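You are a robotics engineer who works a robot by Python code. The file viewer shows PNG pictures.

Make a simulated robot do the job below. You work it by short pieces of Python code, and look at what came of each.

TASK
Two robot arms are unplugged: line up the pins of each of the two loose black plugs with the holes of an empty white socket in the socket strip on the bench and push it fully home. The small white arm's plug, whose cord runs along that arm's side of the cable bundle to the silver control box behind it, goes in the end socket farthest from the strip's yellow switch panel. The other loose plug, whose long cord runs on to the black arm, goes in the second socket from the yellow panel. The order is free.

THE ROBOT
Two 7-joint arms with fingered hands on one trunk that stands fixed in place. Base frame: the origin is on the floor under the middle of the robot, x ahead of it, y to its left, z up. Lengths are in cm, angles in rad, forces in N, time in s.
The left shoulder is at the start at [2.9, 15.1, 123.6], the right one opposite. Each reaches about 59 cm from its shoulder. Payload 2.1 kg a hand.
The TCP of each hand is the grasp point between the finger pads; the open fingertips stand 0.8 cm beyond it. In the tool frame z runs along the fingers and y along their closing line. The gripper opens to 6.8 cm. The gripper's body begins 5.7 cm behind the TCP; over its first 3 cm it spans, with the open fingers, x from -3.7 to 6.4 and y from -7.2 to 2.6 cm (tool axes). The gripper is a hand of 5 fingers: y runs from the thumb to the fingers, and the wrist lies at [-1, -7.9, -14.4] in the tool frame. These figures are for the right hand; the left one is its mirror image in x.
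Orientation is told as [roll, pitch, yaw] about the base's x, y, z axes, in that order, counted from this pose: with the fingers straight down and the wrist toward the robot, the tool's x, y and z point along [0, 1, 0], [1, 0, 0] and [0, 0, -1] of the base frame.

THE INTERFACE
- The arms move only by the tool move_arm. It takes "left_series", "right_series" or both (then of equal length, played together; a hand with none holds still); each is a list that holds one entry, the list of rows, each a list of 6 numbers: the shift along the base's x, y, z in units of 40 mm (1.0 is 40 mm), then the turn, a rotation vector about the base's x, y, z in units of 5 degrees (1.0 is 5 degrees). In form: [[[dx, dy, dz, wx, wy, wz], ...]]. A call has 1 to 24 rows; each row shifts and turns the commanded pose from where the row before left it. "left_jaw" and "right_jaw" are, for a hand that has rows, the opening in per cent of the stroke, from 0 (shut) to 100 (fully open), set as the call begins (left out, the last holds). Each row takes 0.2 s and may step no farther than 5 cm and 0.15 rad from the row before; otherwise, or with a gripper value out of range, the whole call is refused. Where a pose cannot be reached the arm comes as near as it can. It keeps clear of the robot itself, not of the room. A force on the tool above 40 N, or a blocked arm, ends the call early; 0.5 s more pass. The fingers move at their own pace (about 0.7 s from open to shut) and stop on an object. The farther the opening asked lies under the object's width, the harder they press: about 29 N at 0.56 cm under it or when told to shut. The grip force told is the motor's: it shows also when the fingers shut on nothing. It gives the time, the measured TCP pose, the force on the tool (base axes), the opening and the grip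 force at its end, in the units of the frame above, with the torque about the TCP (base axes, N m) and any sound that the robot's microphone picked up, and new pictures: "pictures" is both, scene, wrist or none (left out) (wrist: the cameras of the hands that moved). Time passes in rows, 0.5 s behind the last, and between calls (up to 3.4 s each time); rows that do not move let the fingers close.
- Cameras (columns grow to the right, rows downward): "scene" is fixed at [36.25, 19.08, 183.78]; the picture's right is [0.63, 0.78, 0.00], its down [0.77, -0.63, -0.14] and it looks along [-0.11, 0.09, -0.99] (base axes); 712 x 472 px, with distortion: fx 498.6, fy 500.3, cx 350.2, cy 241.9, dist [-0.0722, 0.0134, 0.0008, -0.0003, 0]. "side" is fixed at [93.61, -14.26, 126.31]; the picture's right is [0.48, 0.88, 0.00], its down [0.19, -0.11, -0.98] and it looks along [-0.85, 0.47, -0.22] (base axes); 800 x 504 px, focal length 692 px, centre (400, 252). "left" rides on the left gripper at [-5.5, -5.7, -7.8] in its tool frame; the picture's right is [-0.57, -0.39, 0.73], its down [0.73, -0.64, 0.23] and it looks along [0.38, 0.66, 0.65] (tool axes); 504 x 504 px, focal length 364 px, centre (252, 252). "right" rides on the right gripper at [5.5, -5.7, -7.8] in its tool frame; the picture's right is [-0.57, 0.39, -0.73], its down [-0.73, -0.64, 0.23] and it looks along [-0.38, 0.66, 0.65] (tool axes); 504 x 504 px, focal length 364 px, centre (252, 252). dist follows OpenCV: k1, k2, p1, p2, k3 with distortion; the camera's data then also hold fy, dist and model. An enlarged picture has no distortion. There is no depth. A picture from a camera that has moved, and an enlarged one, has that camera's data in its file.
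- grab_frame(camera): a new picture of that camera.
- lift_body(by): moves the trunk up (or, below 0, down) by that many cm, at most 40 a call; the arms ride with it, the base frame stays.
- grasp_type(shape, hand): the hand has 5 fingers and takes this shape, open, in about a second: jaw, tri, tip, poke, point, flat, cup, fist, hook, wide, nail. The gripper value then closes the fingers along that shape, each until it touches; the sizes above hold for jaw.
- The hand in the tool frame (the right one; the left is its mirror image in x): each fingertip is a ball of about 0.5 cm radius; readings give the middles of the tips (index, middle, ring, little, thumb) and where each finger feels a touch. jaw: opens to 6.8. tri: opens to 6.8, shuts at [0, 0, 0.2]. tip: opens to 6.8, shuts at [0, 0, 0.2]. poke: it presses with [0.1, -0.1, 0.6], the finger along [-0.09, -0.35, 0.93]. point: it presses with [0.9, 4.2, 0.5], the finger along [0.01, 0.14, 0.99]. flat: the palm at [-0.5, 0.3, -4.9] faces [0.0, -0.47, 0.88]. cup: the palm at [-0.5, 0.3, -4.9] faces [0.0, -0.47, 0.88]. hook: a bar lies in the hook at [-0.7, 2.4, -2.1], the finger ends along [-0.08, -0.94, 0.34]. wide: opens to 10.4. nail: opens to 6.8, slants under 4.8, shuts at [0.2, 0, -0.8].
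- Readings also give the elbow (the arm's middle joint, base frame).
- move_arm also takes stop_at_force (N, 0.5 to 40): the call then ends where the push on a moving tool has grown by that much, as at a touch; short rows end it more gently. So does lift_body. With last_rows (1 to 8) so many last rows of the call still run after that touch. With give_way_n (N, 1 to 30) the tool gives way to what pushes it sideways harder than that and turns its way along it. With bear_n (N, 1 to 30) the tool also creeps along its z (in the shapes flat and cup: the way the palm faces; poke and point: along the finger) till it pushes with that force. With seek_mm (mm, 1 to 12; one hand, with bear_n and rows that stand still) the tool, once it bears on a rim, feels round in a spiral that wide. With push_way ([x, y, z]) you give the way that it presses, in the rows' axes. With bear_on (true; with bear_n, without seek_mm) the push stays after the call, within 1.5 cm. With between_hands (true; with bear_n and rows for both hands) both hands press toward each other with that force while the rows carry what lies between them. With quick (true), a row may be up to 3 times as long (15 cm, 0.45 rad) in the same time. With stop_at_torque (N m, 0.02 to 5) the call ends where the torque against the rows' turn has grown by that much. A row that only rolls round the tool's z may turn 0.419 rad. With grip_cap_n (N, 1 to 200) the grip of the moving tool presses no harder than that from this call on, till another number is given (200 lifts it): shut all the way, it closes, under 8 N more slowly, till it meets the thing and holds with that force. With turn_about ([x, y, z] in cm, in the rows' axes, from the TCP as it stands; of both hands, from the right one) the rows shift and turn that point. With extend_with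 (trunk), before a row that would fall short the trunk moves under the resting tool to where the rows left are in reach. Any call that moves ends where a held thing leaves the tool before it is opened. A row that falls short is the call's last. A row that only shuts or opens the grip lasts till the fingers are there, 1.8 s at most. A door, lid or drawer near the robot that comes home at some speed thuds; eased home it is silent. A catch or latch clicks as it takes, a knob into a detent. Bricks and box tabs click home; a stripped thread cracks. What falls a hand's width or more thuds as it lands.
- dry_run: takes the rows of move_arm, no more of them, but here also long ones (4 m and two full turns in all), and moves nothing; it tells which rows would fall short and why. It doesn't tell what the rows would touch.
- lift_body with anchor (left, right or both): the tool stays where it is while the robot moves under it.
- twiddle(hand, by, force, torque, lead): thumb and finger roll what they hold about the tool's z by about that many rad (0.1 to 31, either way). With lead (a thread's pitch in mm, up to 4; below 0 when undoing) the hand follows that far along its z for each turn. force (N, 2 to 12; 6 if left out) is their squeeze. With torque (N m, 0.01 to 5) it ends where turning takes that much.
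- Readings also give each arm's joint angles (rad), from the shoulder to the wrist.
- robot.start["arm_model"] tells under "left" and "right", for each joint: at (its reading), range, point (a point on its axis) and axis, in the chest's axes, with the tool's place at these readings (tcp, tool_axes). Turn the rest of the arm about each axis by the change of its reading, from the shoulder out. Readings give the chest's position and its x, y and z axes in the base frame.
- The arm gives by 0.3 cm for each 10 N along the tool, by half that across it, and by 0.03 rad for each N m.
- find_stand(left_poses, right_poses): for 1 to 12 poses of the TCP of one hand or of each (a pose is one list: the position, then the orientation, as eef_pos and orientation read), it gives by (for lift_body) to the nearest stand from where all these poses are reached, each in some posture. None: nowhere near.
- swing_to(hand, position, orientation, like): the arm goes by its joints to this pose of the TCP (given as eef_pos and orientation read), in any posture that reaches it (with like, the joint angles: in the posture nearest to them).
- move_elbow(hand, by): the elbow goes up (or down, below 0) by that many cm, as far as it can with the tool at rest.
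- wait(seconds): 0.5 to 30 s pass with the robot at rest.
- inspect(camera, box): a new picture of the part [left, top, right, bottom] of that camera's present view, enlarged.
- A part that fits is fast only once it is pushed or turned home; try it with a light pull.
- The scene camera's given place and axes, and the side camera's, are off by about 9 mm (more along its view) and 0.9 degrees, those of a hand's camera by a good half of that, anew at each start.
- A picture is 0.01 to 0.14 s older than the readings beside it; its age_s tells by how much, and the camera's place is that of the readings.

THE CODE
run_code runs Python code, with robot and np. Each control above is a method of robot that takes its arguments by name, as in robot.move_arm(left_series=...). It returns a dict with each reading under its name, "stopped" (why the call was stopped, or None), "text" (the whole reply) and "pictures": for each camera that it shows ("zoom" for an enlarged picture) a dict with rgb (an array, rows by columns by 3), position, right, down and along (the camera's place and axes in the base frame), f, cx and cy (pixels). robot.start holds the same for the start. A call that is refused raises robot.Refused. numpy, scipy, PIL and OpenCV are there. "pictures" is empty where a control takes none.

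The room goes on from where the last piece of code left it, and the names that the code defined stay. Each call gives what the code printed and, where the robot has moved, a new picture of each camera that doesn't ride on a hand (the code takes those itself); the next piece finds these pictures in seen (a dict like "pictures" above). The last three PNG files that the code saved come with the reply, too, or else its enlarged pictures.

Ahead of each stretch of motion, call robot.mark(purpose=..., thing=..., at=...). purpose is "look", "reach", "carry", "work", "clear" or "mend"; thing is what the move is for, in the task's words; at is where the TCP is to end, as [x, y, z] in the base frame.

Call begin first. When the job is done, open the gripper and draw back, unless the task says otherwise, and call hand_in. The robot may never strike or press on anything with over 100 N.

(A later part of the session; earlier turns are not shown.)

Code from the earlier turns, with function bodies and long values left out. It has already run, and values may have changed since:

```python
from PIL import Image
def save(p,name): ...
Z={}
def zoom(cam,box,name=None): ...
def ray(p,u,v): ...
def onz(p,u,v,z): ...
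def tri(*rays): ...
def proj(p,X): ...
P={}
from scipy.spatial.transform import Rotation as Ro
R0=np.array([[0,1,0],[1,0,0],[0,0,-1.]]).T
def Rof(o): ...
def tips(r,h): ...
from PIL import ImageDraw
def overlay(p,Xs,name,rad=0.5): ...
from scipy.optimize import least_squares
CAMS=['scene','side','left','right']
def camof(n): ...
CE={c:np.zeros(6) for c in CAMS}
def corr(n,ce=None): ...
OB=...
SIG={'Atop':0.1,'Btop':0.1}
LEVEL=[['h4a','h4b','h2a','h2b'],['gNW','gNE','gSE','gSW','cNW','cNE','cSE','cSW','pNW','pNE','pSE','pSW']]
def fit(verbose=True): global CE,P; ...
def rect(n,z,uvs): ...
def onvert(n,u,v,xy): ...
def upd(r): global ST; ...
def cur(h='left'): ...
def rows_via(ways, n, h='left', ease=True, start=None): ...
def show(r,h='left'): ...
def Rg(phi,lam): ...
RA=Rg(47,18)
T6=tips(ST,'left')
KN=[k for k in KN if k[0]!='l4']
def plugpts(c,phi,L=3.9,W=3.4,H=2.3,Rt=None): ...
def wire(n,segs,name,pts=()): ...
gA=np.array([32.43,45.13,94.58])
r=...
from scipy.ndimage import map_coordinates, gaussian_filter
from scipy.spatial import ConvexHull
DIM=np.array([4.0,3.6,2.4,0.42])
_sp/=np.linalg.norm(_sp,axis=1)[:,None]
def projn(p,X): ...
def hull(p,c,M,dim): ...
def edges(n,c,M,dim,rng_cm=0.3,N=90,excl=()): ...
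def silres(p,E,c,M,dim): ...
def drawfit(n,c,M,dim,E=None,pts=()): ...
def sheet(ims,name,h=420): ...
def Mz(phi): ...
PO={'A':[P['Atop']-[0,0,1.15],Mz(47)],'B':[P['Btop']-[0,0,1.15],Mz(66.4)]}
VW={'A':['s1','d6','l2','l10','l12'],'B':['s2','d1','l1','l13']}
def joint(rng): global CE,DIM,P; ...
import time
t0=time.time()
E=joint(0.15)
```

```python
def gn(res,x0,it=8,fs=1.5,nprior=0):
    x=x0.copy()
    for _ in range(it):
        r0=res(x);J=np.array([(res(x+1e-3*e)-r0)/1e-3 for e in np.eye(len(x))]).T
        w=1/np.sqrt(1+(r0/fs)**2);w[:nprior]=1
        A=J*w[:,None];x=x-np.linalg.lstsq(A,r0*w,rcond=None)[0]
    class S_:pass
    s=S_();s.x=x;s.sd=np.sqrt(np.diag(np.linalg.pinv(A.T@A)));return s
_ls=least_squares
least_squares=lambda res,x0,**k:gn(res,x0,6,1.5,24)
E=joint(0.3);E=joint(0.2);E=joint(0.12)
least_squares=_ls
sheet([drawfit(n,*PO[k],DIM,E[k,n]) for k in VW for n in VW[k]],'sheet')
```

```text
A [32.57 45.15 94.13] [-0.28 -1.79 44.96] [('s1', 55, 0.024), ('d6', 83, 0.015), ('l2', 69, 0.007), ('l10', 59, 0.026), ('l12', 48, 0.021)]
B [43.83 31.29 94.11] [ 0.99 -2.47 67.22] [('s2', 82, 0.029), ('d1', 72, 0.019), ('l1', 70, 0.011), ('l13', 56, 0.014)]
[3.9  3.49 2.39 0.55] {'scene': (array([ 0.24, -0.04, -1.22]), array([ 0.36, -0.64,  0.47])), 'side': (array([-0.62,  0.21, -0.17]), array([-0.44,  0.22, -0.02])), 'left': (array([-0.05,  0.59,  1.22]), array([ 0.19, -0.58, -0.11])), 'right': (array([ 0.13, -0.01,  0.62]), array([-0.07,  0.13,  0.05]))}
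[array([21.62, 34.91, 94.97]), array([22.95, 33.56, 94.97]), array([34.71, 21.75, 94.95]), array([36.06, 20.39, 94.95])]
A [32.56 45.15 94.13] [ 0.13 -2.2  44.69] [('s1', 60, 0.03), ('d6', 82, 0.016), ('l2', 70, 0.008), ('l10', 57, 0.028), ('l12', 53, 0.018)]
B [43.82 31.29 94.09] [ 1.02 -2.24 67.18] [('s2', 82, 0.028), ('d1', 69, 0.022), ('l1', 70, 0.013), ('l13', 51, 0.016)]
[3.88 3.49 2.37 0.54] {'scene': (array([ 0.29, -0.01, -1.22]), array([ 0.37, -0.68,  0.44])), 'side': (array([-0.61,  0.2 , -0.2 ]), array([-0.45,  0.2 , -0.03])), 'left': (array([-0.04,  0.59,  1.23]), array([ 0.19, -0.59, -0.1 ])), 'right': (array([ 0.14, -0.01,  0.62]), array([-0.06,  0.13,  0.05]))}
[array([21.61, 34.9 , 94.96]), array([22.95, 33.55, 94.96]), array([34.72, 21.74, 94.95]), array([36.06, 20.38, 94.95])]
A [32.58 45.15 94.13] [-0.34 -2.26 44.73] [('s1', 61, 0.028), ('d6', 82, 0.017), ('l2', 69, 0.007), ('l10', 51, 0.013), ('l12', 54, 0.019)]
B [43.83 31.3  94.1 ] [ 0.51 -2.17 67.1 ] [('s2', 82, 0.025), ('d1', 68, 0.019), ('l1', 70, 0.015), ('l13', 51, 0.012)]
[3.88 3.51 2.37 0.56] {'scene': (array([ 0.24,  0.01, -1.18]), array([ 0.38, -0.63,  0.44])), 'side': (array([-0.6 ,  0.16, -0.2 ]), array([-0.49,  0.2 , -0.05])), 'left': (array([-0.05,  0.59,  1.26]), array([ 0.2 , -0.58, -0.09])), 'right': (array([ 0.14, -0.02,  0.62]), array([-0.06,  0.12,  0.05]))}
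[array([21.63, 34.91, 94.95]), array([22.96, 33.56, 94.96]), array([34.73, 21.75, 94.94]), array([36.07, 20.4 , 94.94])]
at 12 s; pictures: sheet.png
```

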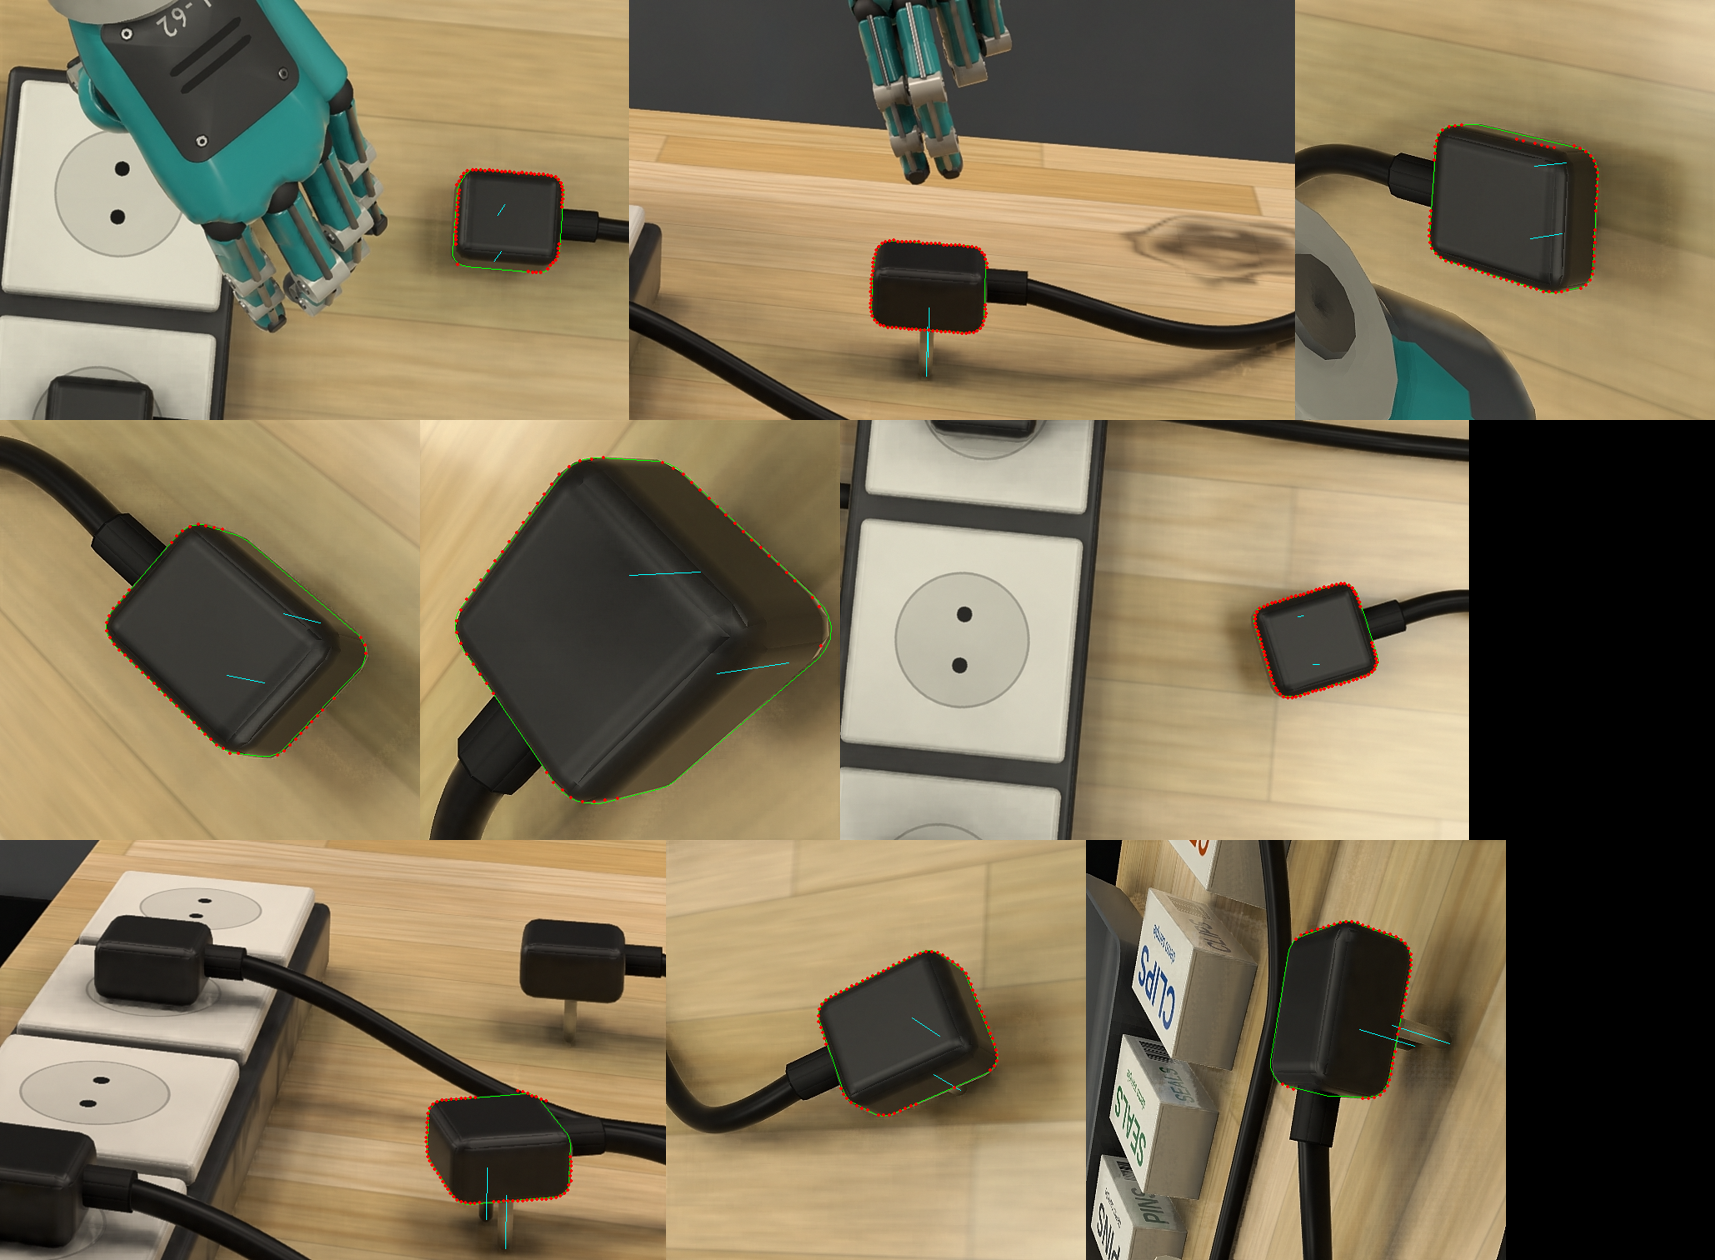

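```python
def posefit(views,c,M,excl={},rngs=(0.35,0.2,0.12),extra=None):
    for rng in rngs:
        E={n:edges(n,c,M,DIM,rng,excl=excl.get(n,())) for n in views}
        Cs={n:corr(n) for n in views}
        def res(x):
            Mx=Ro.from_rotvec(x[3:]).as_matrix()@M
            o=[x/np.array([1,1,1,.15,.15,.15])]+[silres(Cs[n],E[n],c+x[:3],Mx,DIM)/0.05 for n in views if len(E[n])]
            if extra:o.append(extra(c+x[:3],Mx))
            return np.concatenate(o)
        s=gn(res,np.zeros(6),6,1.0,6);c=c+s.x[:3];M=Ro.from_rotvec(s.x[3:]).as_matrix()@M
    print('pose',c,Ro.from_matrix(M).as_euler('xyz',degrees=True),'sd',s.sd[:3],np.degrees(s.sd[3:]),[(n,len(E[n]),round(float(np.median(np.abs(silres(Cs[n],E[n],c,M,DIM)))),3)) for n in views if len(E[n])])
    return c,M,E
zoom('left',[205,215,415,425],'l14');zoom('scene',[420,175,490,235],'s7')
c0=PO['A'][0]+np.array([-.25,.25,0])
c,M,E=posefit(['l14','d8','s7'],c0,PO['A'][1])
sheet([drawfit(n,c,M,DIM,E[n]) for n in E],'sheet',500)
p,Rt=cur();print('in tool',Rt.T@(c-p));HA=(Rt.T@(c-p),Rt.T@M)
```

```text
pose [32.23 45.42 94.1 ] [-0.95 -1.89 42.45] sd [0.01 0.01 0.01] [0.49 0.64 0.58] [('l14', 46, 0.043), ('d8', 61, 0.014), ('s7', 17, 0.085)]
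in tool [-0.13 -0.38  0.5 ]
at 12 s; pictures: l14.png, s7.png
```

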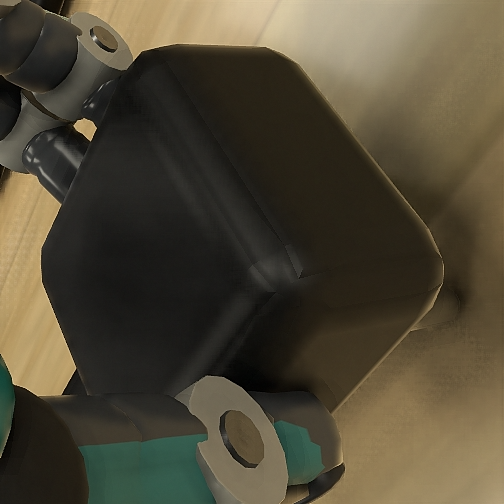

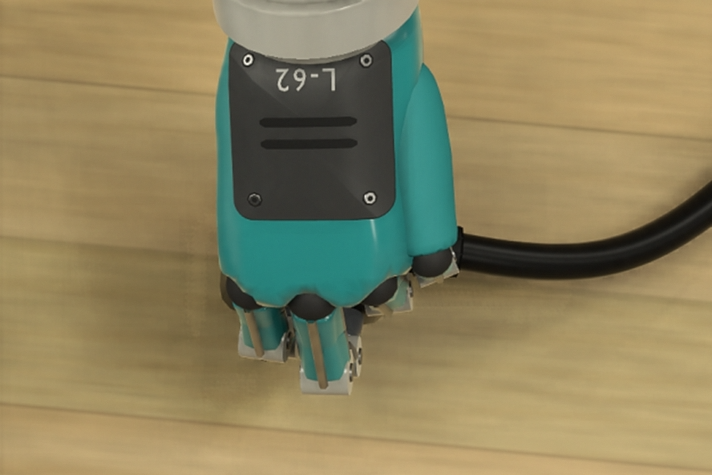

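```python
c,M,E=posefit(['l14','d8'],c,M)
HA=(Rt.T@(c-p),Rt.T@M)
S4=(P['h4a']+P['h4b'])/2;S2=(P['h2a']+P['h2b'])/2
PHI=np.degrees(np.arctan2(*(S4-S2)[1::-1]))-90;print(S4,S2,PHI)
def handfor(H,S_,gap):
    Rn=Mz(PHI)@H[1].T
    cc=S_+[0,0,gap+1.9+DIM[2]/2]
    return cc-Rn@H[0],Rn
ph,Rh=handfor(HA,S4,0.9);print(ph,Ro.from_matrix(Rh@R0.T).as_euler('xyz',degrees=True))
p,Rt=cur()
ways=[(p+[-0.3,-0.3,3.0],Rt),(p*0.6+ph*0.4+[0,0,101-(p[2]*0.6+ph[2]*0.4)],Rh),(ph+[0.7,0.7,1.2],Rh),(ph,Rh)]
rows=rows_via(ways,16)
d=robot.dry_run(left_series=[rows]);print(d['text'])
if d['text'].startswith('every'):
    robot.mark(purpose='carry',thing="the small white arm's plug",at=[float(x) for x in ph])
    r=upd(robot.move_arm(left_series=[rows],pictures='wrist'));show(r)
    Z['L6']=r['pictures']['left'];save(Z['L6'],'L6.png')
    zoom('side',[415,275,535,365],'d9');zoom('left',[230,200,480,450],'l15')
```

```text
pose [32.24 45.43 94.1 ] [-0.76 -1.49 43.27] sd [0.01 0.01 0.01] [0.49 0.62 0.65] [('l14', 48, 0.036), ('d8', 62, 0.016)]
[22.3  34.23 94.96] [35.4  21.07 94.94] 44.87287954374324
[22.57 33.95 99.44] [ 16.49   0.96 -41.65]
every row is in reach
left fingertips at the last pose, as now bent (base frame): [[23.4, 32.6, 99.0], [24.1, 33.5, 99.4], [22.6, 34.6, 103.7], [22.9, 35.1, 104.4], [20.8, 35.6, 99.3]]
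t 16.1 stopped None
  left_eef_pos: [22.5, 33.93, 99.32]
  left_orientation: [0.29, 0.014, -0.73]
  left_wrist_force: [2.9, 1.6, -2.2]
  left_ft_torque: [-0.01, -0.04, -0.14]
  left_gripper_width: 1.69
  left_grip_force: 28.6
  left_shape: tri
  left_fingertips: [[-0.5, 1.41, 0.3], [0.58, 1.46, 0.24], [1.59, -0.4, -4.27], [2.35, -0.45, -4.6], [0.16, -2.49, 0.19]]
  left_touch: [[-0.48, 1.23, 0.32], [0.54, 1.19, 0.32], -, -, [0.07, -2.38, 0.14]]
  left_joint angles: [-0.302, 0.859, 1.131, 2.185, 1.506, -1.749, -0.763]
  left_elbow: [-0.06, 33.11, 99.6]
  left joints allow a turn about the tool's z of: [2.967, -0.698]
  trunk travel left (down, up): [-35.5, 54.9]
  chest position: [2.41, 0.3, 111.59]
at 16 s; pictures: scene, side, L6.png, d9.png, l15.png
```

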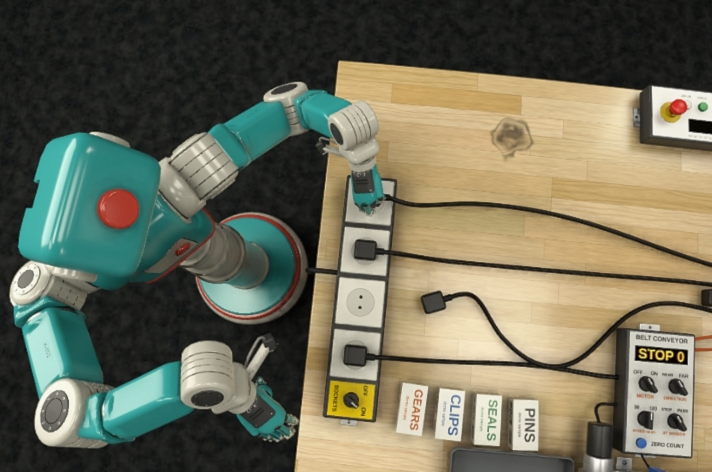

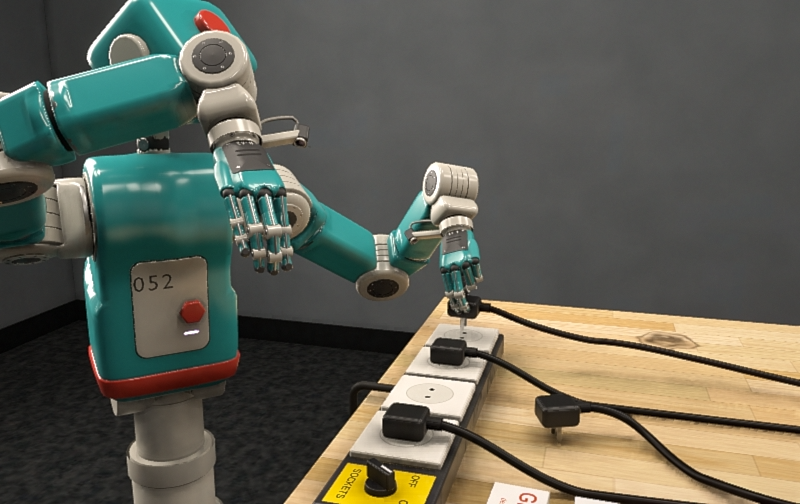

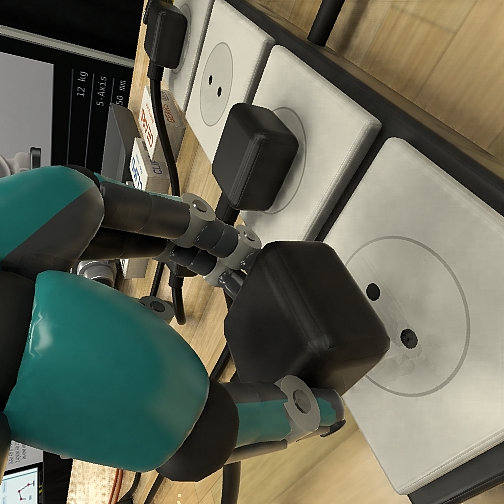

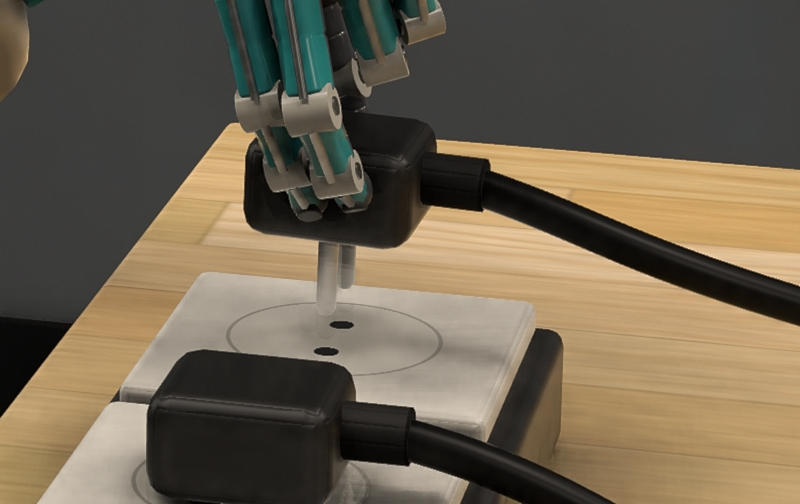

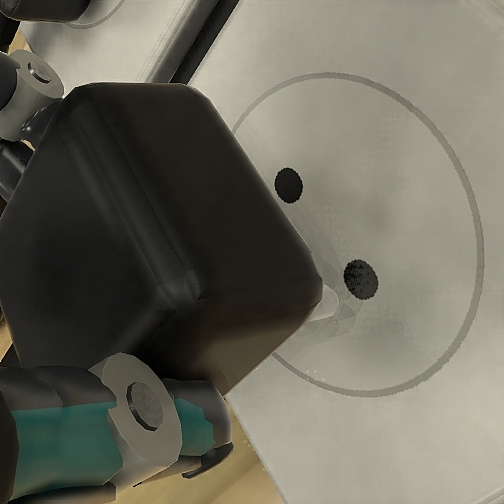

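```python
def blob(n,u,v,rad=22):
    im=np.asarray(Z[n]['rgb']).astype(float).mean(2);u0,v0=int(u)-rad,int(v)-rad
    w=im[v0:v0+2*rad,u0:u0+2*rad];th=(np.percentile(w,90)+w.min())/2
    from scipy.ndimage import label
    lb,_=label(w<th);m=lb==lb[rad,rad];ys,xs=np.nonzero(m);return (n,xs.mean()+u0+.5,ys.mean()+v0+.5)
zoom('left',[180,45,260,125],'l16')
obs={'h4a':[blob('l15',361,280,28),blob('d9',342,325,15)],'h4b':[blob('l15',289,185,24),blob('d9',326,351,15)]}
for k in obs:
    print(k,obs[k],tri(*[ray(corr(n),u,v) for n,u,v in obs[k]]),P[k],[onz(corr(n),u,v,94.95) for n,u,v in obs[k]])
p,Rt=cur()
c,M=p+Rt@HA[0],Rt@HA[1]
def pinres(obsl):
    def f(c,M):
        o=[]
        for n,s,u,v in obsl:
            q=corr(n);X=c+M@[0,s*.95,-DIM[2]/2-1.9+0.2];o+=list((proj(q,X)-(u,v))*((X-q['position'])@q['along'])/q['f']/0.03)
        return np.array(o)
    return f
c,M,E=posefit(['l15','d9'],c,M)
c2,M2,E2=posefit(['l15','d9'],c,M,extra=pinres([('d9',-1,326.5,307),('d9',1,347,281),('l15',1,324,302)]))
for cc,MM in((c,M),(c2,M2)):print('tips',[cc+MM@[0,s*.95,-DIM[2]/2-1.9] for s in(1,-1)])
sheet([drawfit(n,c,M,DIM,E[n],[P['h4a'],P['h4b']]) for n in E],'sheet',600)
```

```text
h4a [('l15', np.float64(360.82745098039214), np.float64(279.7343137254902)), ('d9', np.float64(341.9620253164557), np.float64(324.96835443037975))] (array([21.67, 34.99, 94.99]), [0.08, 0.08]) [21.63 34.91 94.95] [array([21.76, 35.07, 94.95]), array([21.63, 34.93, 94.95])]
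h4b [('l15', np.float64(288.7387267904509), np.float64(185.6392572944297)), ('d9', np.float64(326.3457142857143), np.float64(351.5057142857143))] (array([23.  , 33.65, 94.99]), [0.09, 0.09]) [22.96 33.56 94.96] [array([23.09, 33.73, 94.95]), array([22.96, 33.58, 94.95])]
pose [22.2  34.41 98.74] [-7.53  0.85 40.6 ] sd [0.02 0.01 0.02] [1.07 1.05 0.81] [('l15', 27, 0.034), ('d9', 45, 0.011)]
pose [22.25 34.41 98.94] [ 2.88  1.35 39.04] sd [0.01 0.01 0.01] [0.46 0.5  0.6 ] [('l15', 43, 0.051), ('d9', 46, 0.025)]
tips [array([21.81, 34.79, 95.55]), array([23.04, 33.36, 95.8 ])]
tips [array([21.5 , 35.22, 95.91]), array([22.7 , 33.75, 95.81])]
at 16 s; pictures: l16.png, sheet.png
```

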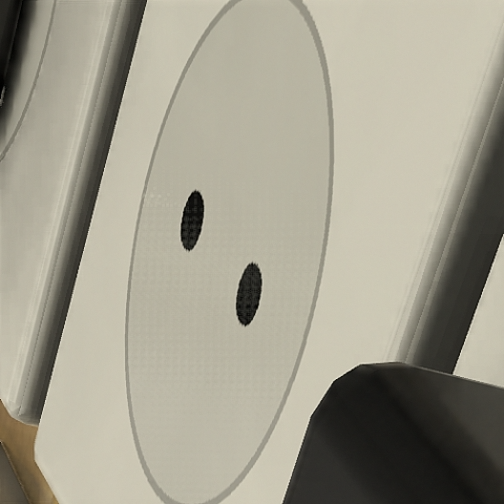

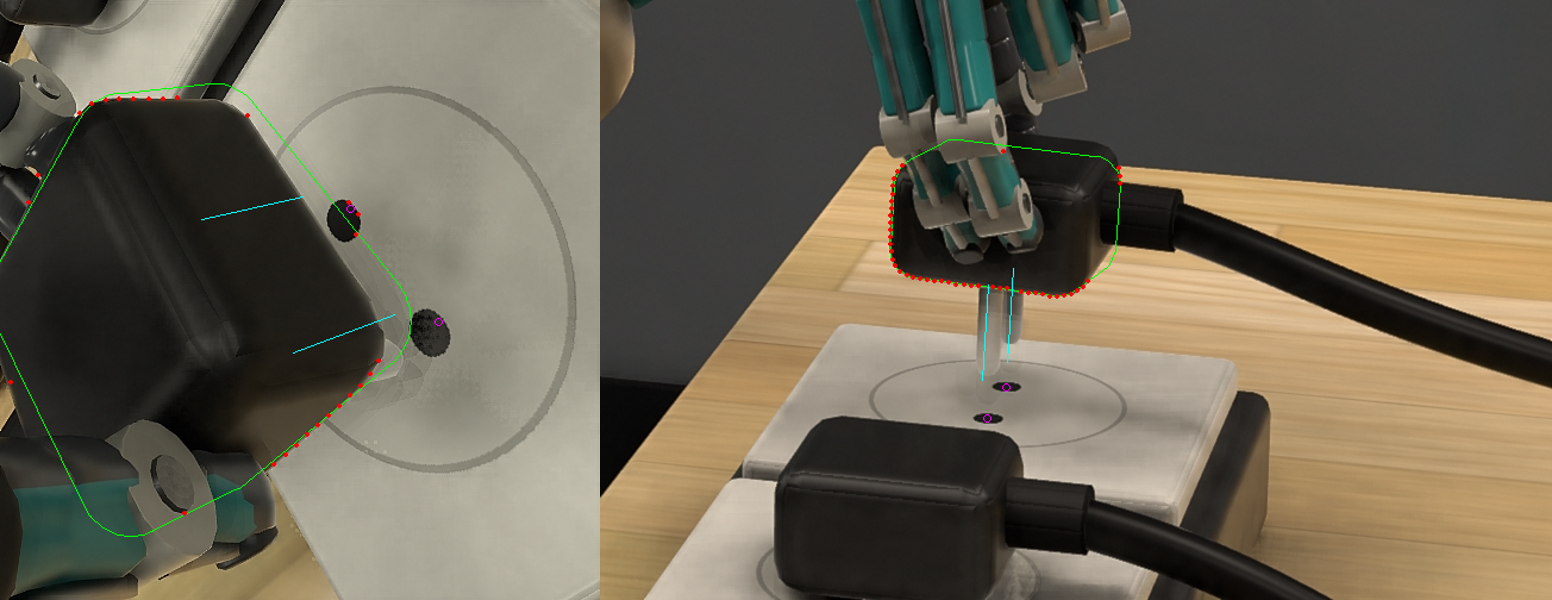

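```python
OFF={}
_corr=corr
def corr(n,ce=None):
    q=_corr(n,ce)
    if n in OFF:
        t,Rr_,piv=OFF[n];q['position']=piv+Rr_@(q['position']-piv)+t
        for k in('right','down','along'):q[k]=Rr_@q[k]
    return q
def register(names,obs,piv):
    def res(x):
        for n in names:OFF[n]=(x[:3],Ro.from_rotvec(x[3:]).as_matrix(),piv)
        o=list(x/np.array([.12,.12,.12,.005,.005,.005]))
        for k,(n,u,v) in obs:
            q=corr(n);X=P[k];o+=list((proj(q,X)-(u,v))*((X-q['position'])@q['along'])/q['f']/0.025)
        return np.array(o)
    s=gn(res,np.zeros(6),5,3,6);print('reg',s.x[:3],np.degrees(s.x[3:]),res(s.x)[6:]*0.025)
register(['l15','l16','L6'],[('h4a',obs['h4a'][0]),('h4b',obs['h4b'][0]),('h2a',blob('l16',249,294,40)),('h2b',blob('l16',192,220,40))],p)
def edges(n,c,M,dim,rng_cm=0.3,N=120,excl=()):
    p=corr(n);H=hull(p,c,M,dim);H=np.r_[H,H[:1]]
    s=np.r_[0,np.cumsum(np.linalg.norm(np.diff(H,axis=0),axis=1))]
    t=np.linspace(0,s[-1],N,endpoint=False);Q=np.c_[np.interp(t,s,H[:,0]),np.interp(t,s,H[:,1])]
    T=np.roll(Q,-1,0)-np.roll(Q,1,0);Nn=np.c_[T[:,1],-T[:,0]];Nn/=np.linalg.norm(Nn,axis=1)[:,None]
    if ((Q-Q.mean(0))*Nn).sum()<0:Nn=-Nn
    ppc=p['f']/((c-p['position'])@p['along']);k=max(4,rng_cm*ppc)
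    im=np.asarray(p['rgb']).astype(float);g=gaussian_filter(im[...,0],0.7)
    out=[]
    for q,nn in zip(Q,Nn):
        a=np.arange(-k-4,k+4,0.25);xy=q+a[:,None]*nn
        if xy.min()<1 or xy[:,0].max()>im.shape[1]-2 or xy[:,1].max()>im.shape[0]-2:continue
        v=map_coordinates(g,[xy[:,1],xy[:,0]],order=1);dv=v[8:]-v[:-8];i=np.argmax(dv[12:-12])+16
        vi,vo=v[max(i-12,0)],v[min(i+12,len(v)-1)]
        if vi<85 and vo>vi+20 and vo>52:
            e=xy[i]
            if not any(b[0]<e[0]<b[2] and b[1]<e[1]<b[3] for b in excl):out.append(e+0.5)
    return np.array(out).reshape(-1,2)
ex={'l15':[(274,163,310,200),(340,255,385,305),(0,0,62,200),(0,340,225,504),(300,290,345,325)],'d9':[(230,0,368,150),(312,235,360,260),(420,140,500,220)]}
c,M,E=posefit(['l15','d9'],c2,M2,ex,rngs=(0.3,0.25,0.15,0.1))
c2,M2,E2=posefit(['l15','d9'],c,M,ex,rngs=(0.15,0.1),extra=pinres([('d9',-1,326.5,307),('d9',1,347,281),('l15',1,324,302)]))
for cc,MM in((c,M),(c2,M2)):print('tips',[cc+MM@[0,s*.95,-DIM[2]/2-1.9] for s in(1,-1)])
sheet([drawfit(n,c2,M2,DIM,E2[n],[P['h4a'],P['h4b']]) for n in E],'sheet',600)
```

```text
reg [-0.09 -0.15 -0.04] [-0.12 -0.02  0.02] [ 0.01  0.   -0.   -0.01 -0.    0.    0.   -0.  ]
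pose [22.2  34.39 98.88] [ 0.42  1.1  41.44] sd [0.02 0.01 0.01] [0.41 0.76 0.68] [('l15', 51, 0.007), ('d9', 59, 0.007)]
pose [22.2  34.39 98.88] [ 0.4   0.83 41.37] sd [0.01 0.01 0.01] [0.3  0.43 0.53] [('l15', 51, 0.007), ('d9', 60, 0.008)]
tips [array([21.51, 35.08, 95.8 ]), array([22.77, 33.65, 95.79])]
tips [array([21.53, 35.09, 95.8 ]), array([22.78, 33.66, 95.78])]
at 16 s; pictures: sheet.png
```

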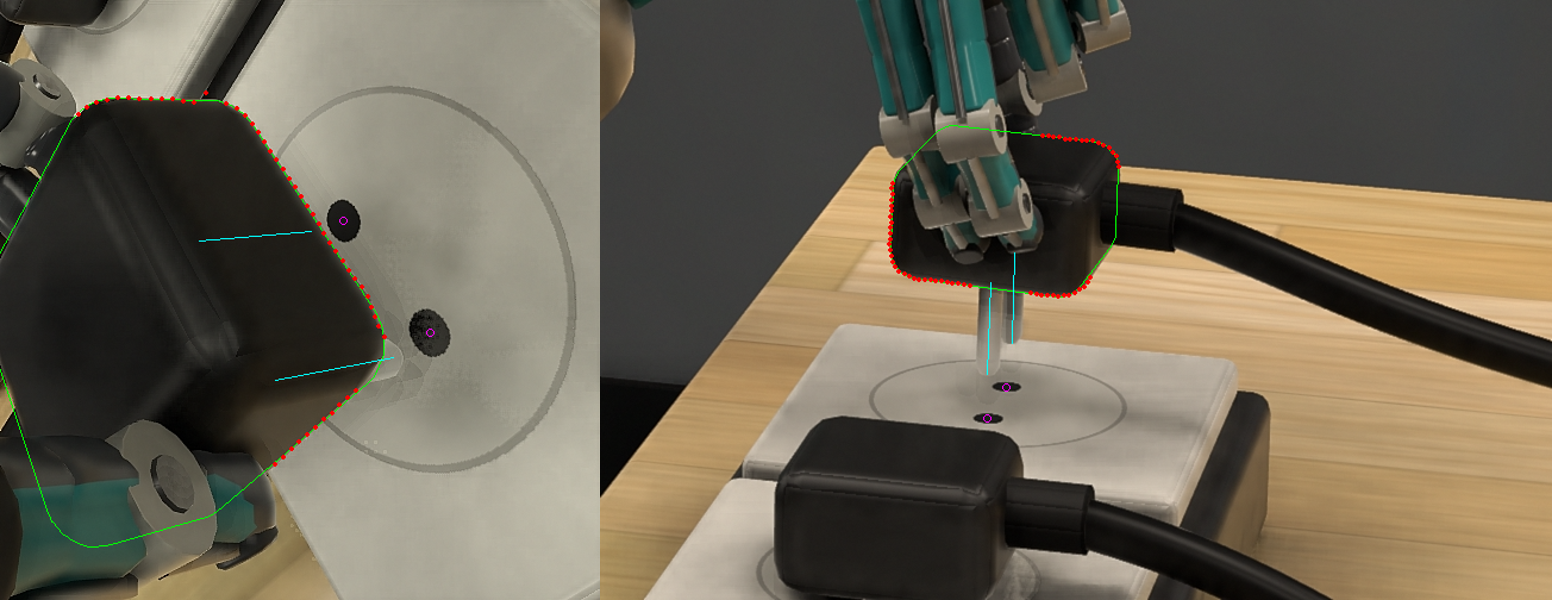

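```python
p,Rt=cur();HA=(Rt.T@(c2-p),Rt.T@M2)
ph,Rh=handfor(HA,S4,0.2);print(ph-p)
robot.mark(purpose='carry',thing="the small white arm's plug",at=[float(x) for x in ph])
r=upd(robot.move_arm(left_series=[rows_via([(ph,Rh)],3)]));show(r)
zoom('side',[415,280,535,370],'d10');zoom('left',[230,200,480,450],'l17')
p,Rt=cur();print(ph-p,np.degrees(Ro.from_matrix(Rh@Rt.T).as_rotvec()))
```

```text
[ 0.11 -0.14 -0.63]
t 17.2 stopped None
  left_eef_pos: [22.71, 33.9, 98.84]
  left_orientation: [0.308, 0.009, -0.671]
  left_wrist_force: [3.2, 1.8, -1.0]
  left_ft_torque: [0.01, -0.05, -0.14]
  left_gripper_width: 1.7
  left_grip_force: 28.5
  left_shape: tri
  left_fingertips: [[-0.5, 1.41, 0.3], [0.47, 1.42, 0.31], [1.62, -0.19, -4.33], [2.35, -0.45, -4.6], [-0.18, -2.58, 0.38]]
  left_touch: [[-0.49, 1.19, 0.3], [0.44, 1.24, 0.28], -, -, [-0.21, -2.39, 0.05]]
  left_joint angles: [-0.312, 0.822, 1.117, 2.232, 1.445, -1.717, -0.721]
  left_elbow: [0.08, 32.39, 98.89]
  left joints allow a turn about the tool's z of: [3.142, -0.698]
  trunk travel left (down, up): [-35.5, 54.9]
  chest position: [2.43, 0.3, 111.59]
[-0.1  -0.11 -0.15] [-0.33 -0.01  0.13]
at 17 s; pictures: scene, side, d10.png, l17.png
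```

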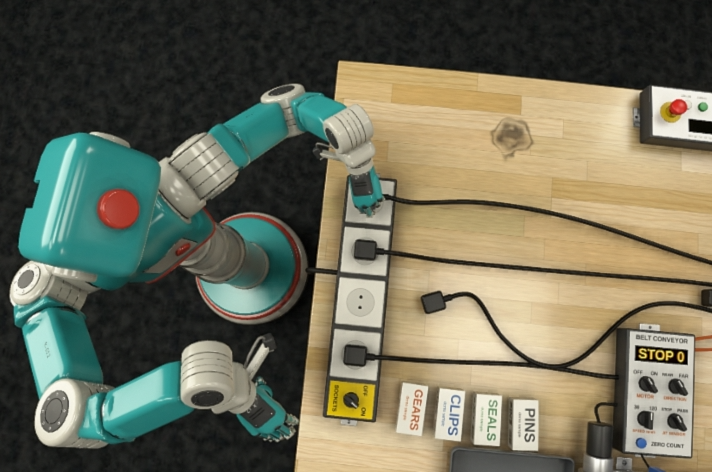

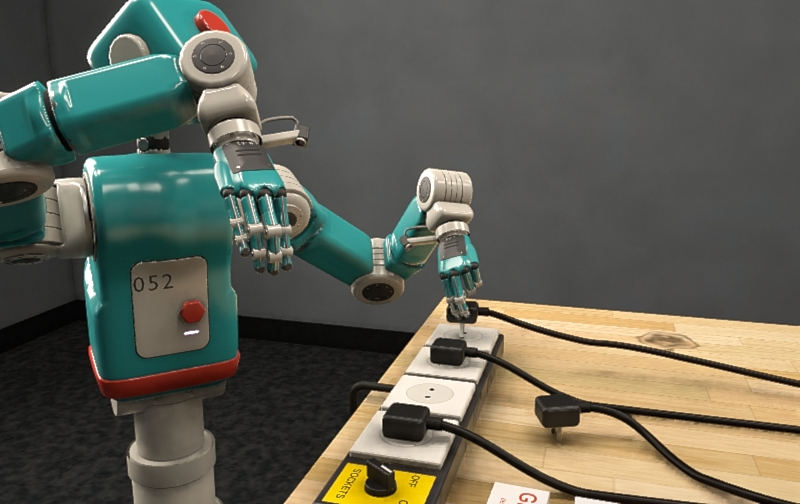

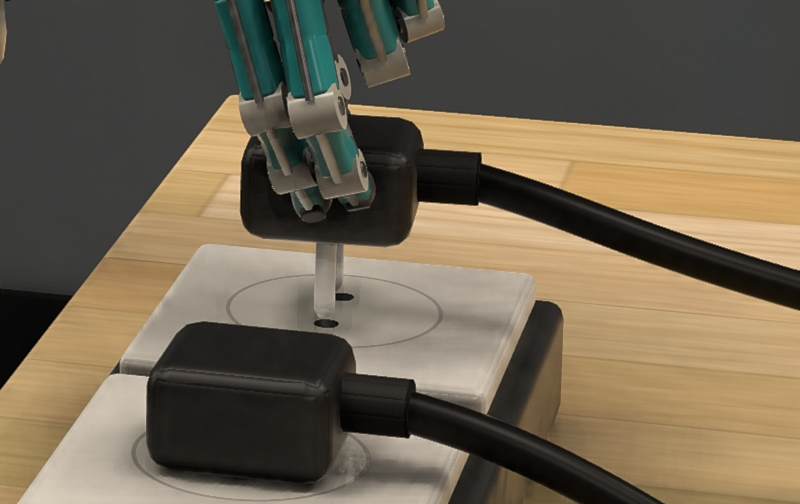

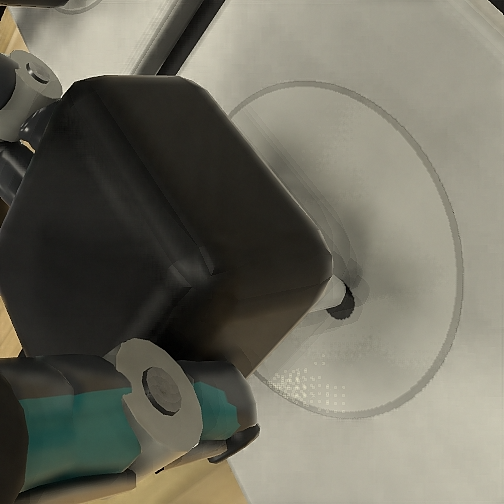

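```python
def ringpts(n,S_,rad,rng=0.3,excl=()):
    p=corr(n);im=gaussian_filter(np.asarray(p['rgb']).astype(float).mean(2),1.0);out=[]
    for a in np.linspace(0,2*np.pi,72,endpoint=False):
        rs=np.linspace(rad-rng,rad+rng,61);X=S_+rs[:,None]*np.array([np.cos(a),np.sin(a),0]);uv=projn(p,X)
        if uv.min()<2 or uv[:,0].max()>im.shape[1]-3 or uv[:,1].max()>im.shape[0]-3:continue
        v=map_coordinates(im,[uv[:,1]-.5,uv[:,0]-.5],order=1)
        if v.min()<70:continue
        d=(v[:-16]+v[16:])/2-v[8:-8];i=np.argmax(d)
        if d[i]>12:out.append(uv[i+8])
    return np.array(out)
def ringr(n,E,S_):
    q=corr(n);return np.array([np.linalg.norm((onz(q,u,v,S_[2])-S_)[:2]) for u,v in E])
Er=ringpts('l15',S4,2.5);RR=np.median(ringr('l15',Er,S4));print(len(Er),RR,np.std(ringr('l15',Er,S4)))
def regring(n,S_,piv,obs=()):
    OFF.pop(n,None)
    for rng in(0.4,0.25):
        Er=ringpts(n,S_,RR,rng)
        def res(x):
            OFF[n]=(x[:3],Ro.from_rotvec(x[3:]).as_matrix(),piv)
            o=list(x/np.array([.12,.12,.12,.004,.004,.004]))+list((ringr(n,Er,S_)-RR)/0.03)
            for k,(n_,u,v) in obs:
                q=corr(n);X=P[k];o+=list((proj(q,X)-(u,v))*((X-q['position'])@q['along'])/q['f']/0.025)
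            return np.array(o)
        s=gn(res,np.zeros(6),5,1.5,6);rr=res(s.x)
    print('reg',len(Er),s.x[:3],np.degrees(s.x[3:]),np.median(np.abs(rr[6:]))*.03)
regring('l17',S4,p)
ex={'l17':[(315,270,370,325),(0,0,62,200),(0,330,250,504)],'d10':[(230,0,368,150),(310,235,350,260),(412,140,500,220)]}
c,M,E=posefit(['l17','d10'],p+Rt@HA[0],Rt@HA[1],ex,rngs=(0.4,0.3,0.25,0.15,0.1))
print('tips',[c+M@[0,s*.95,-DIM[2]/2-1.9] for s in(1,-1)],P['h4a'],P['h4b'])
sheet([drawfit(n,c,M,DIM,E[n],[P['h4a'],P['h4b']]) for n in E],'sheet',600)
```

```text
45 2.4594817335344237 0.006131280791287271
reg 49 [-0.01 -0.12  0.1 ] [-0.03 -0.01  0.  ] 0.0024915293202694144
pose [22.19 34.12 98.2 ] [-1.46  0.29 50.23] sd [0.02 0.01 0.01] [0.44 0.82 0.67] [('l17', 47, 0.015), ('d10', 62, 0.01)]
tips [array([21.51, 34.67, 95.09]), array([22.97, 33.45, 95.13])] [21.63 34.91 94.95] [22.96 33.56 94.96]
at 17 s; pictures: sheet.png
```

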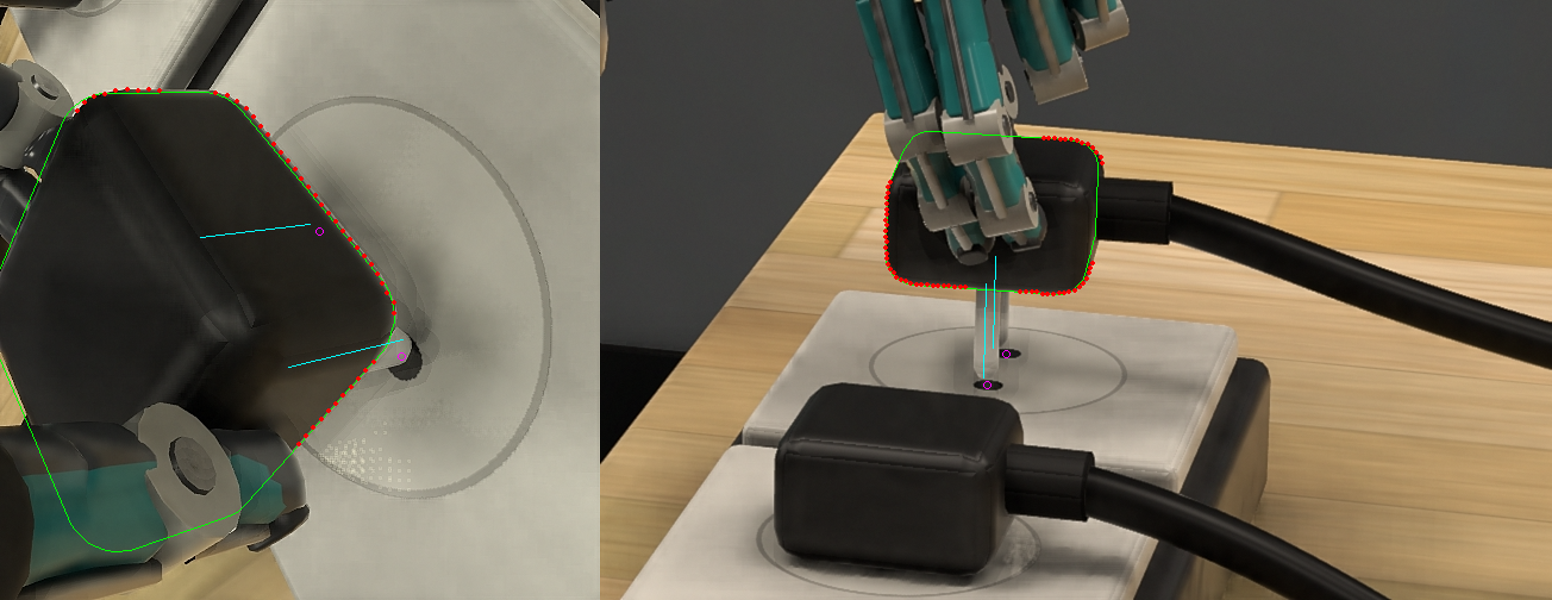

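```python
p,Rt=cur();HA=(Rt.T@(c-p),Rt.T@M)
tipc=c+M@[0,0,-DIM[2]/2-1.9]
dR=Ro.from_matrix(Mz(PHI)@M.T).as_rotvec()*0.8
Rd=Ro.from_rotvec(dR).as_matrix()
tgt_tip=np.r_[S4[:2],tipc[2]]
ph=tgt_tip+Rd@(p-tipc);print(ph-p,np.degrees(dR))
rows=rows_via([(ph,Rd@Rt)],2,ease=False)+[[0,0,-0.04,0,0,0]]*5
robot.mark(purpose='work',thing="the small white arm's plug, into the end socket",at=[float(ph[0]),float(ph[1]),float(ph[2]-2.05)])
r=upd(robot.move_arm(left_series=[rows],stop_at_force=6));show(r)
zoom('side',[415,280,535,370],'d11');zoom('left',[230,200,480,450],'l18')
```

```text
[ 0.08  0.07 -0.01] [ 0.96  0.7  -4.29]
t 19.4 stopped None
  left_eef_pos: [22.65, 33.78, 98.09]
  left_orientation: [0.308, 0.026, -0.74]
  left_wrist_force: [2.9, 2.1, 0.9]
  left_ft_torque: [-0.02, -0.05, -0.11]
  left_gripper_width: 1.71
  left_grip_force: 29.1
  left_shape: tri
  left_fingertips: [[-0.5, 1.41, 0.3], [0.47, 1.42, 0.31], [1.62, -0.19, -4.33], [2.35, -0.45, -4.6], [-0.05, -2.61, 0.22]]
  left_touch: [[-0.51, 1.2, 0.3], [0.52, 1.31, 0.27], -, -, [-0.02, -2.48, -0.05]]
  left_joint angles: [-0.319, 0.822, 1.094, 2.199, 1.461, -1.714, -0.806]
  left_elbow: [-0.34, 32.56, 98.59]
  left joints allow a turn about the tool's z of: [2.967, -0.698]
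  trunk travel left (down, up): [-35.5, 54.9]
  chest position: [2.33, 0.24, 111.53]
at 19 s; pictures: scene, side, d11.png, l18.png
```

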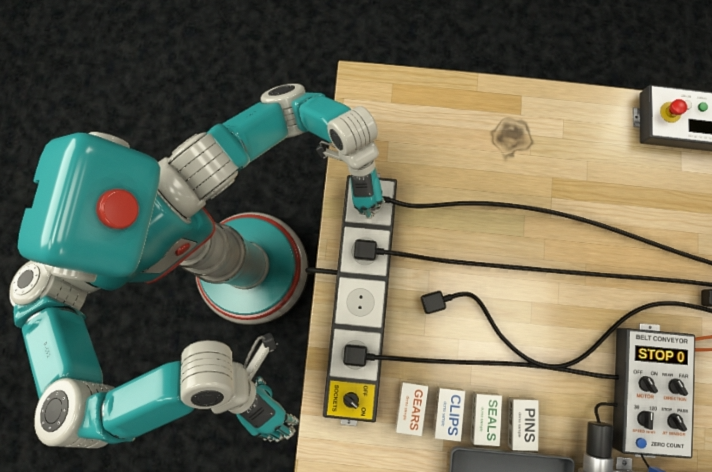

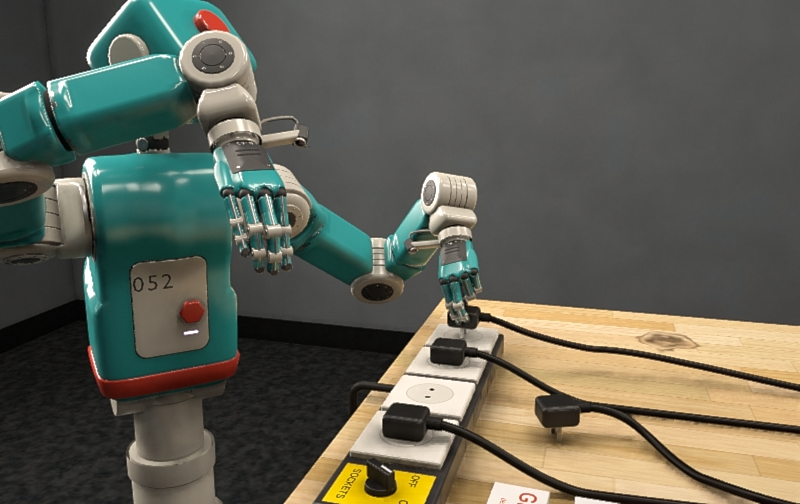

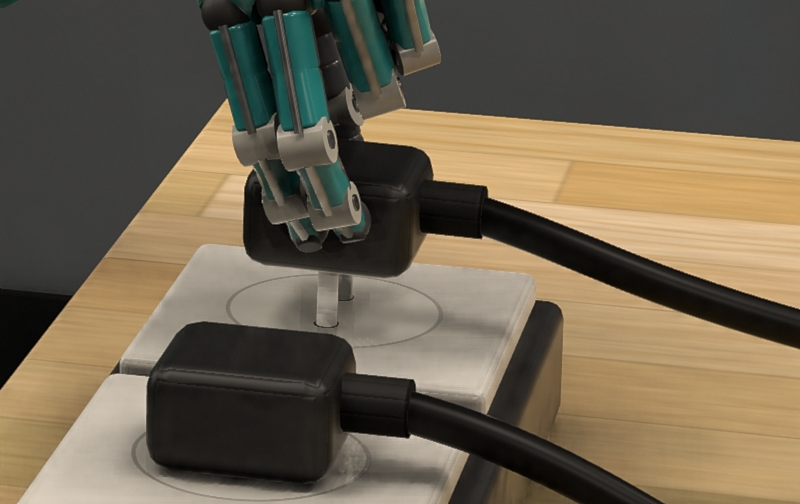

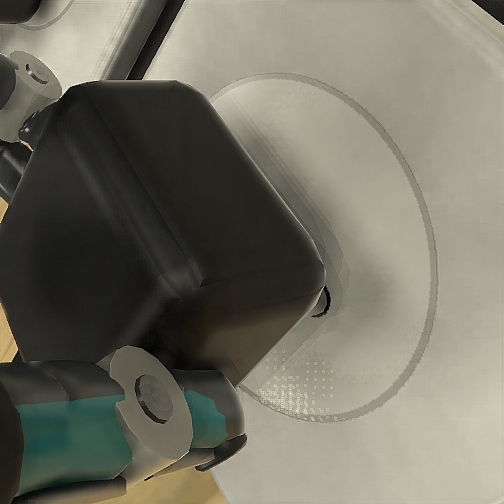

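```python
r=upd(robot.move_arm(left_series=[[[0,0,-0.04,0,0,0]]*13],stop_at_force=22));show(r)
zoom('side',[415,290,535,380],'d12');zoom('left',[180,150,480,450],'l19')
```

```text
t 22.3 stopped None
  left_eef_pos: [22.59, 33.84, 96.49]
  left_orientation: [0.312, 0.03, -0.736]
  left_wrist_force: [2.4, -0.1, 16.3]
  left_ft_torque: [0.04, -0.02, 0.08]
  left_gripper_width: 1.74
  left_grip_force: 28.9
  left_shape: tri
  left_fingertips: [[-0.52, 1.29, 0.24], [0.61, 1.38, 0.27], [1.62, -0.19, -4.33], [2.35, -0.45, -4.6], [0.28, -2.62, 0.24]]
  left_touch: [[-0.5, 1.09, 0.21], [0.62, 1.21, 0.21], -, -, [0.17, -2.41, 0.04]]
  left_joint angles: [-0.339, 0.773, 1.059, 2.197, 1.412, -1.672, -0.852]
  left_elbow: [-0.75, 31.59, 98.03]
  left joints allow a turn about the tool's z of: [3.142, -0.698]
  trunk travel left (down, up): [-35.5, 54.9]
  chest position: [2.22, 0.08, 111.6]
at 22 s; pictures: scene, side, d12.png, l19.png
```

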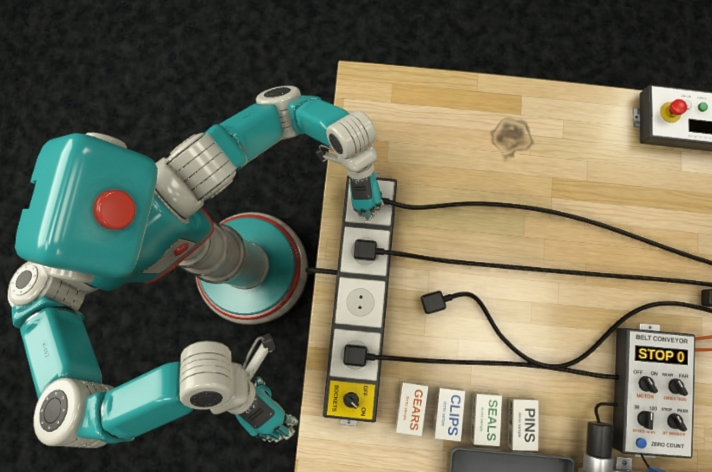

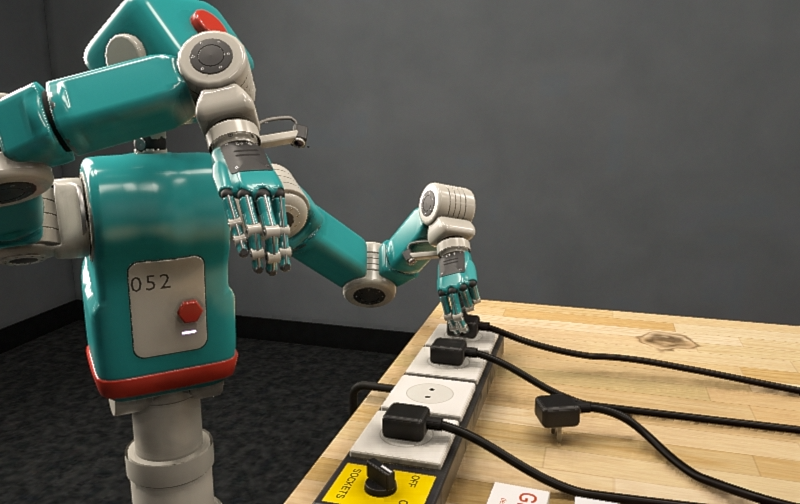

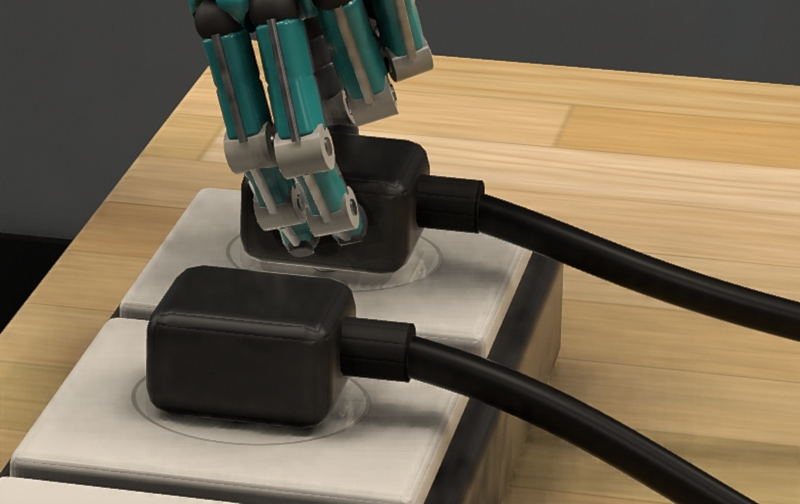

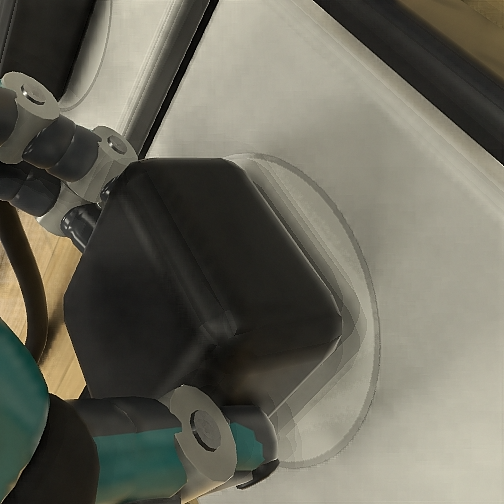

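```python
p,Rt=cur()
S3=(S4+S2)/2
c3,M3,E3=posefit(['d9','d10','L6'],S3+[0,0,1.2],Mz(PHI),{'d9':[(338,390,500,480)],'d10':[(338,360,500,450)]},rngs=(0.3,0.2,0.1))
print('socket3 centre',S3,'gap',c3[2]-DIM[2]/2-S3[2])
regring('l19',S4,p)
ex={'l19':[(0,0,135,260),(0,380,285,504)],'d12':[(230,0,365,200),(412,160,500,240)]}
c,M,E=posefit(['l19','d12'],S4+[0,0,1.4],Mz(PHI),ex,rngs=(0.4,0.3,0.2,0.1))
print('gap',c[2]-DIM[2]/2-S4[2])
sheet([drawfit(n,c,M,DIM,E[n]) for n in E]+[drawfit('d10',c3,M3,DIM,E3['d10'])],'sheet',500)
```

```text
pose [28.85 27.66 96.14] [ 0.96  0.08 44.48] sd [0.01 0.01 0.01] [0.33 0.32 0.39] [('d9', 68, 0.01), ('d10', 97, 0.015), ('L6', 112, 0.011)]
socket3 centre [28.85 27.65 94.95] gap 0.0020578254060978907
reg 31 [-0.13 -0.08  0.05] [0.05 0.04 0.  ] 0.005572365593653927
pose [22.3  34.21 96.31] [ 2.06  1.86 45.59] sd [0.02 0.01 0.01] [0.43 0.57 0.71] [('l19', 48, 0.012), ('d12', 66, 0.014)]
gap 0.16957865756899082
at 22 s; pictures: none, as the robot has not moved
```

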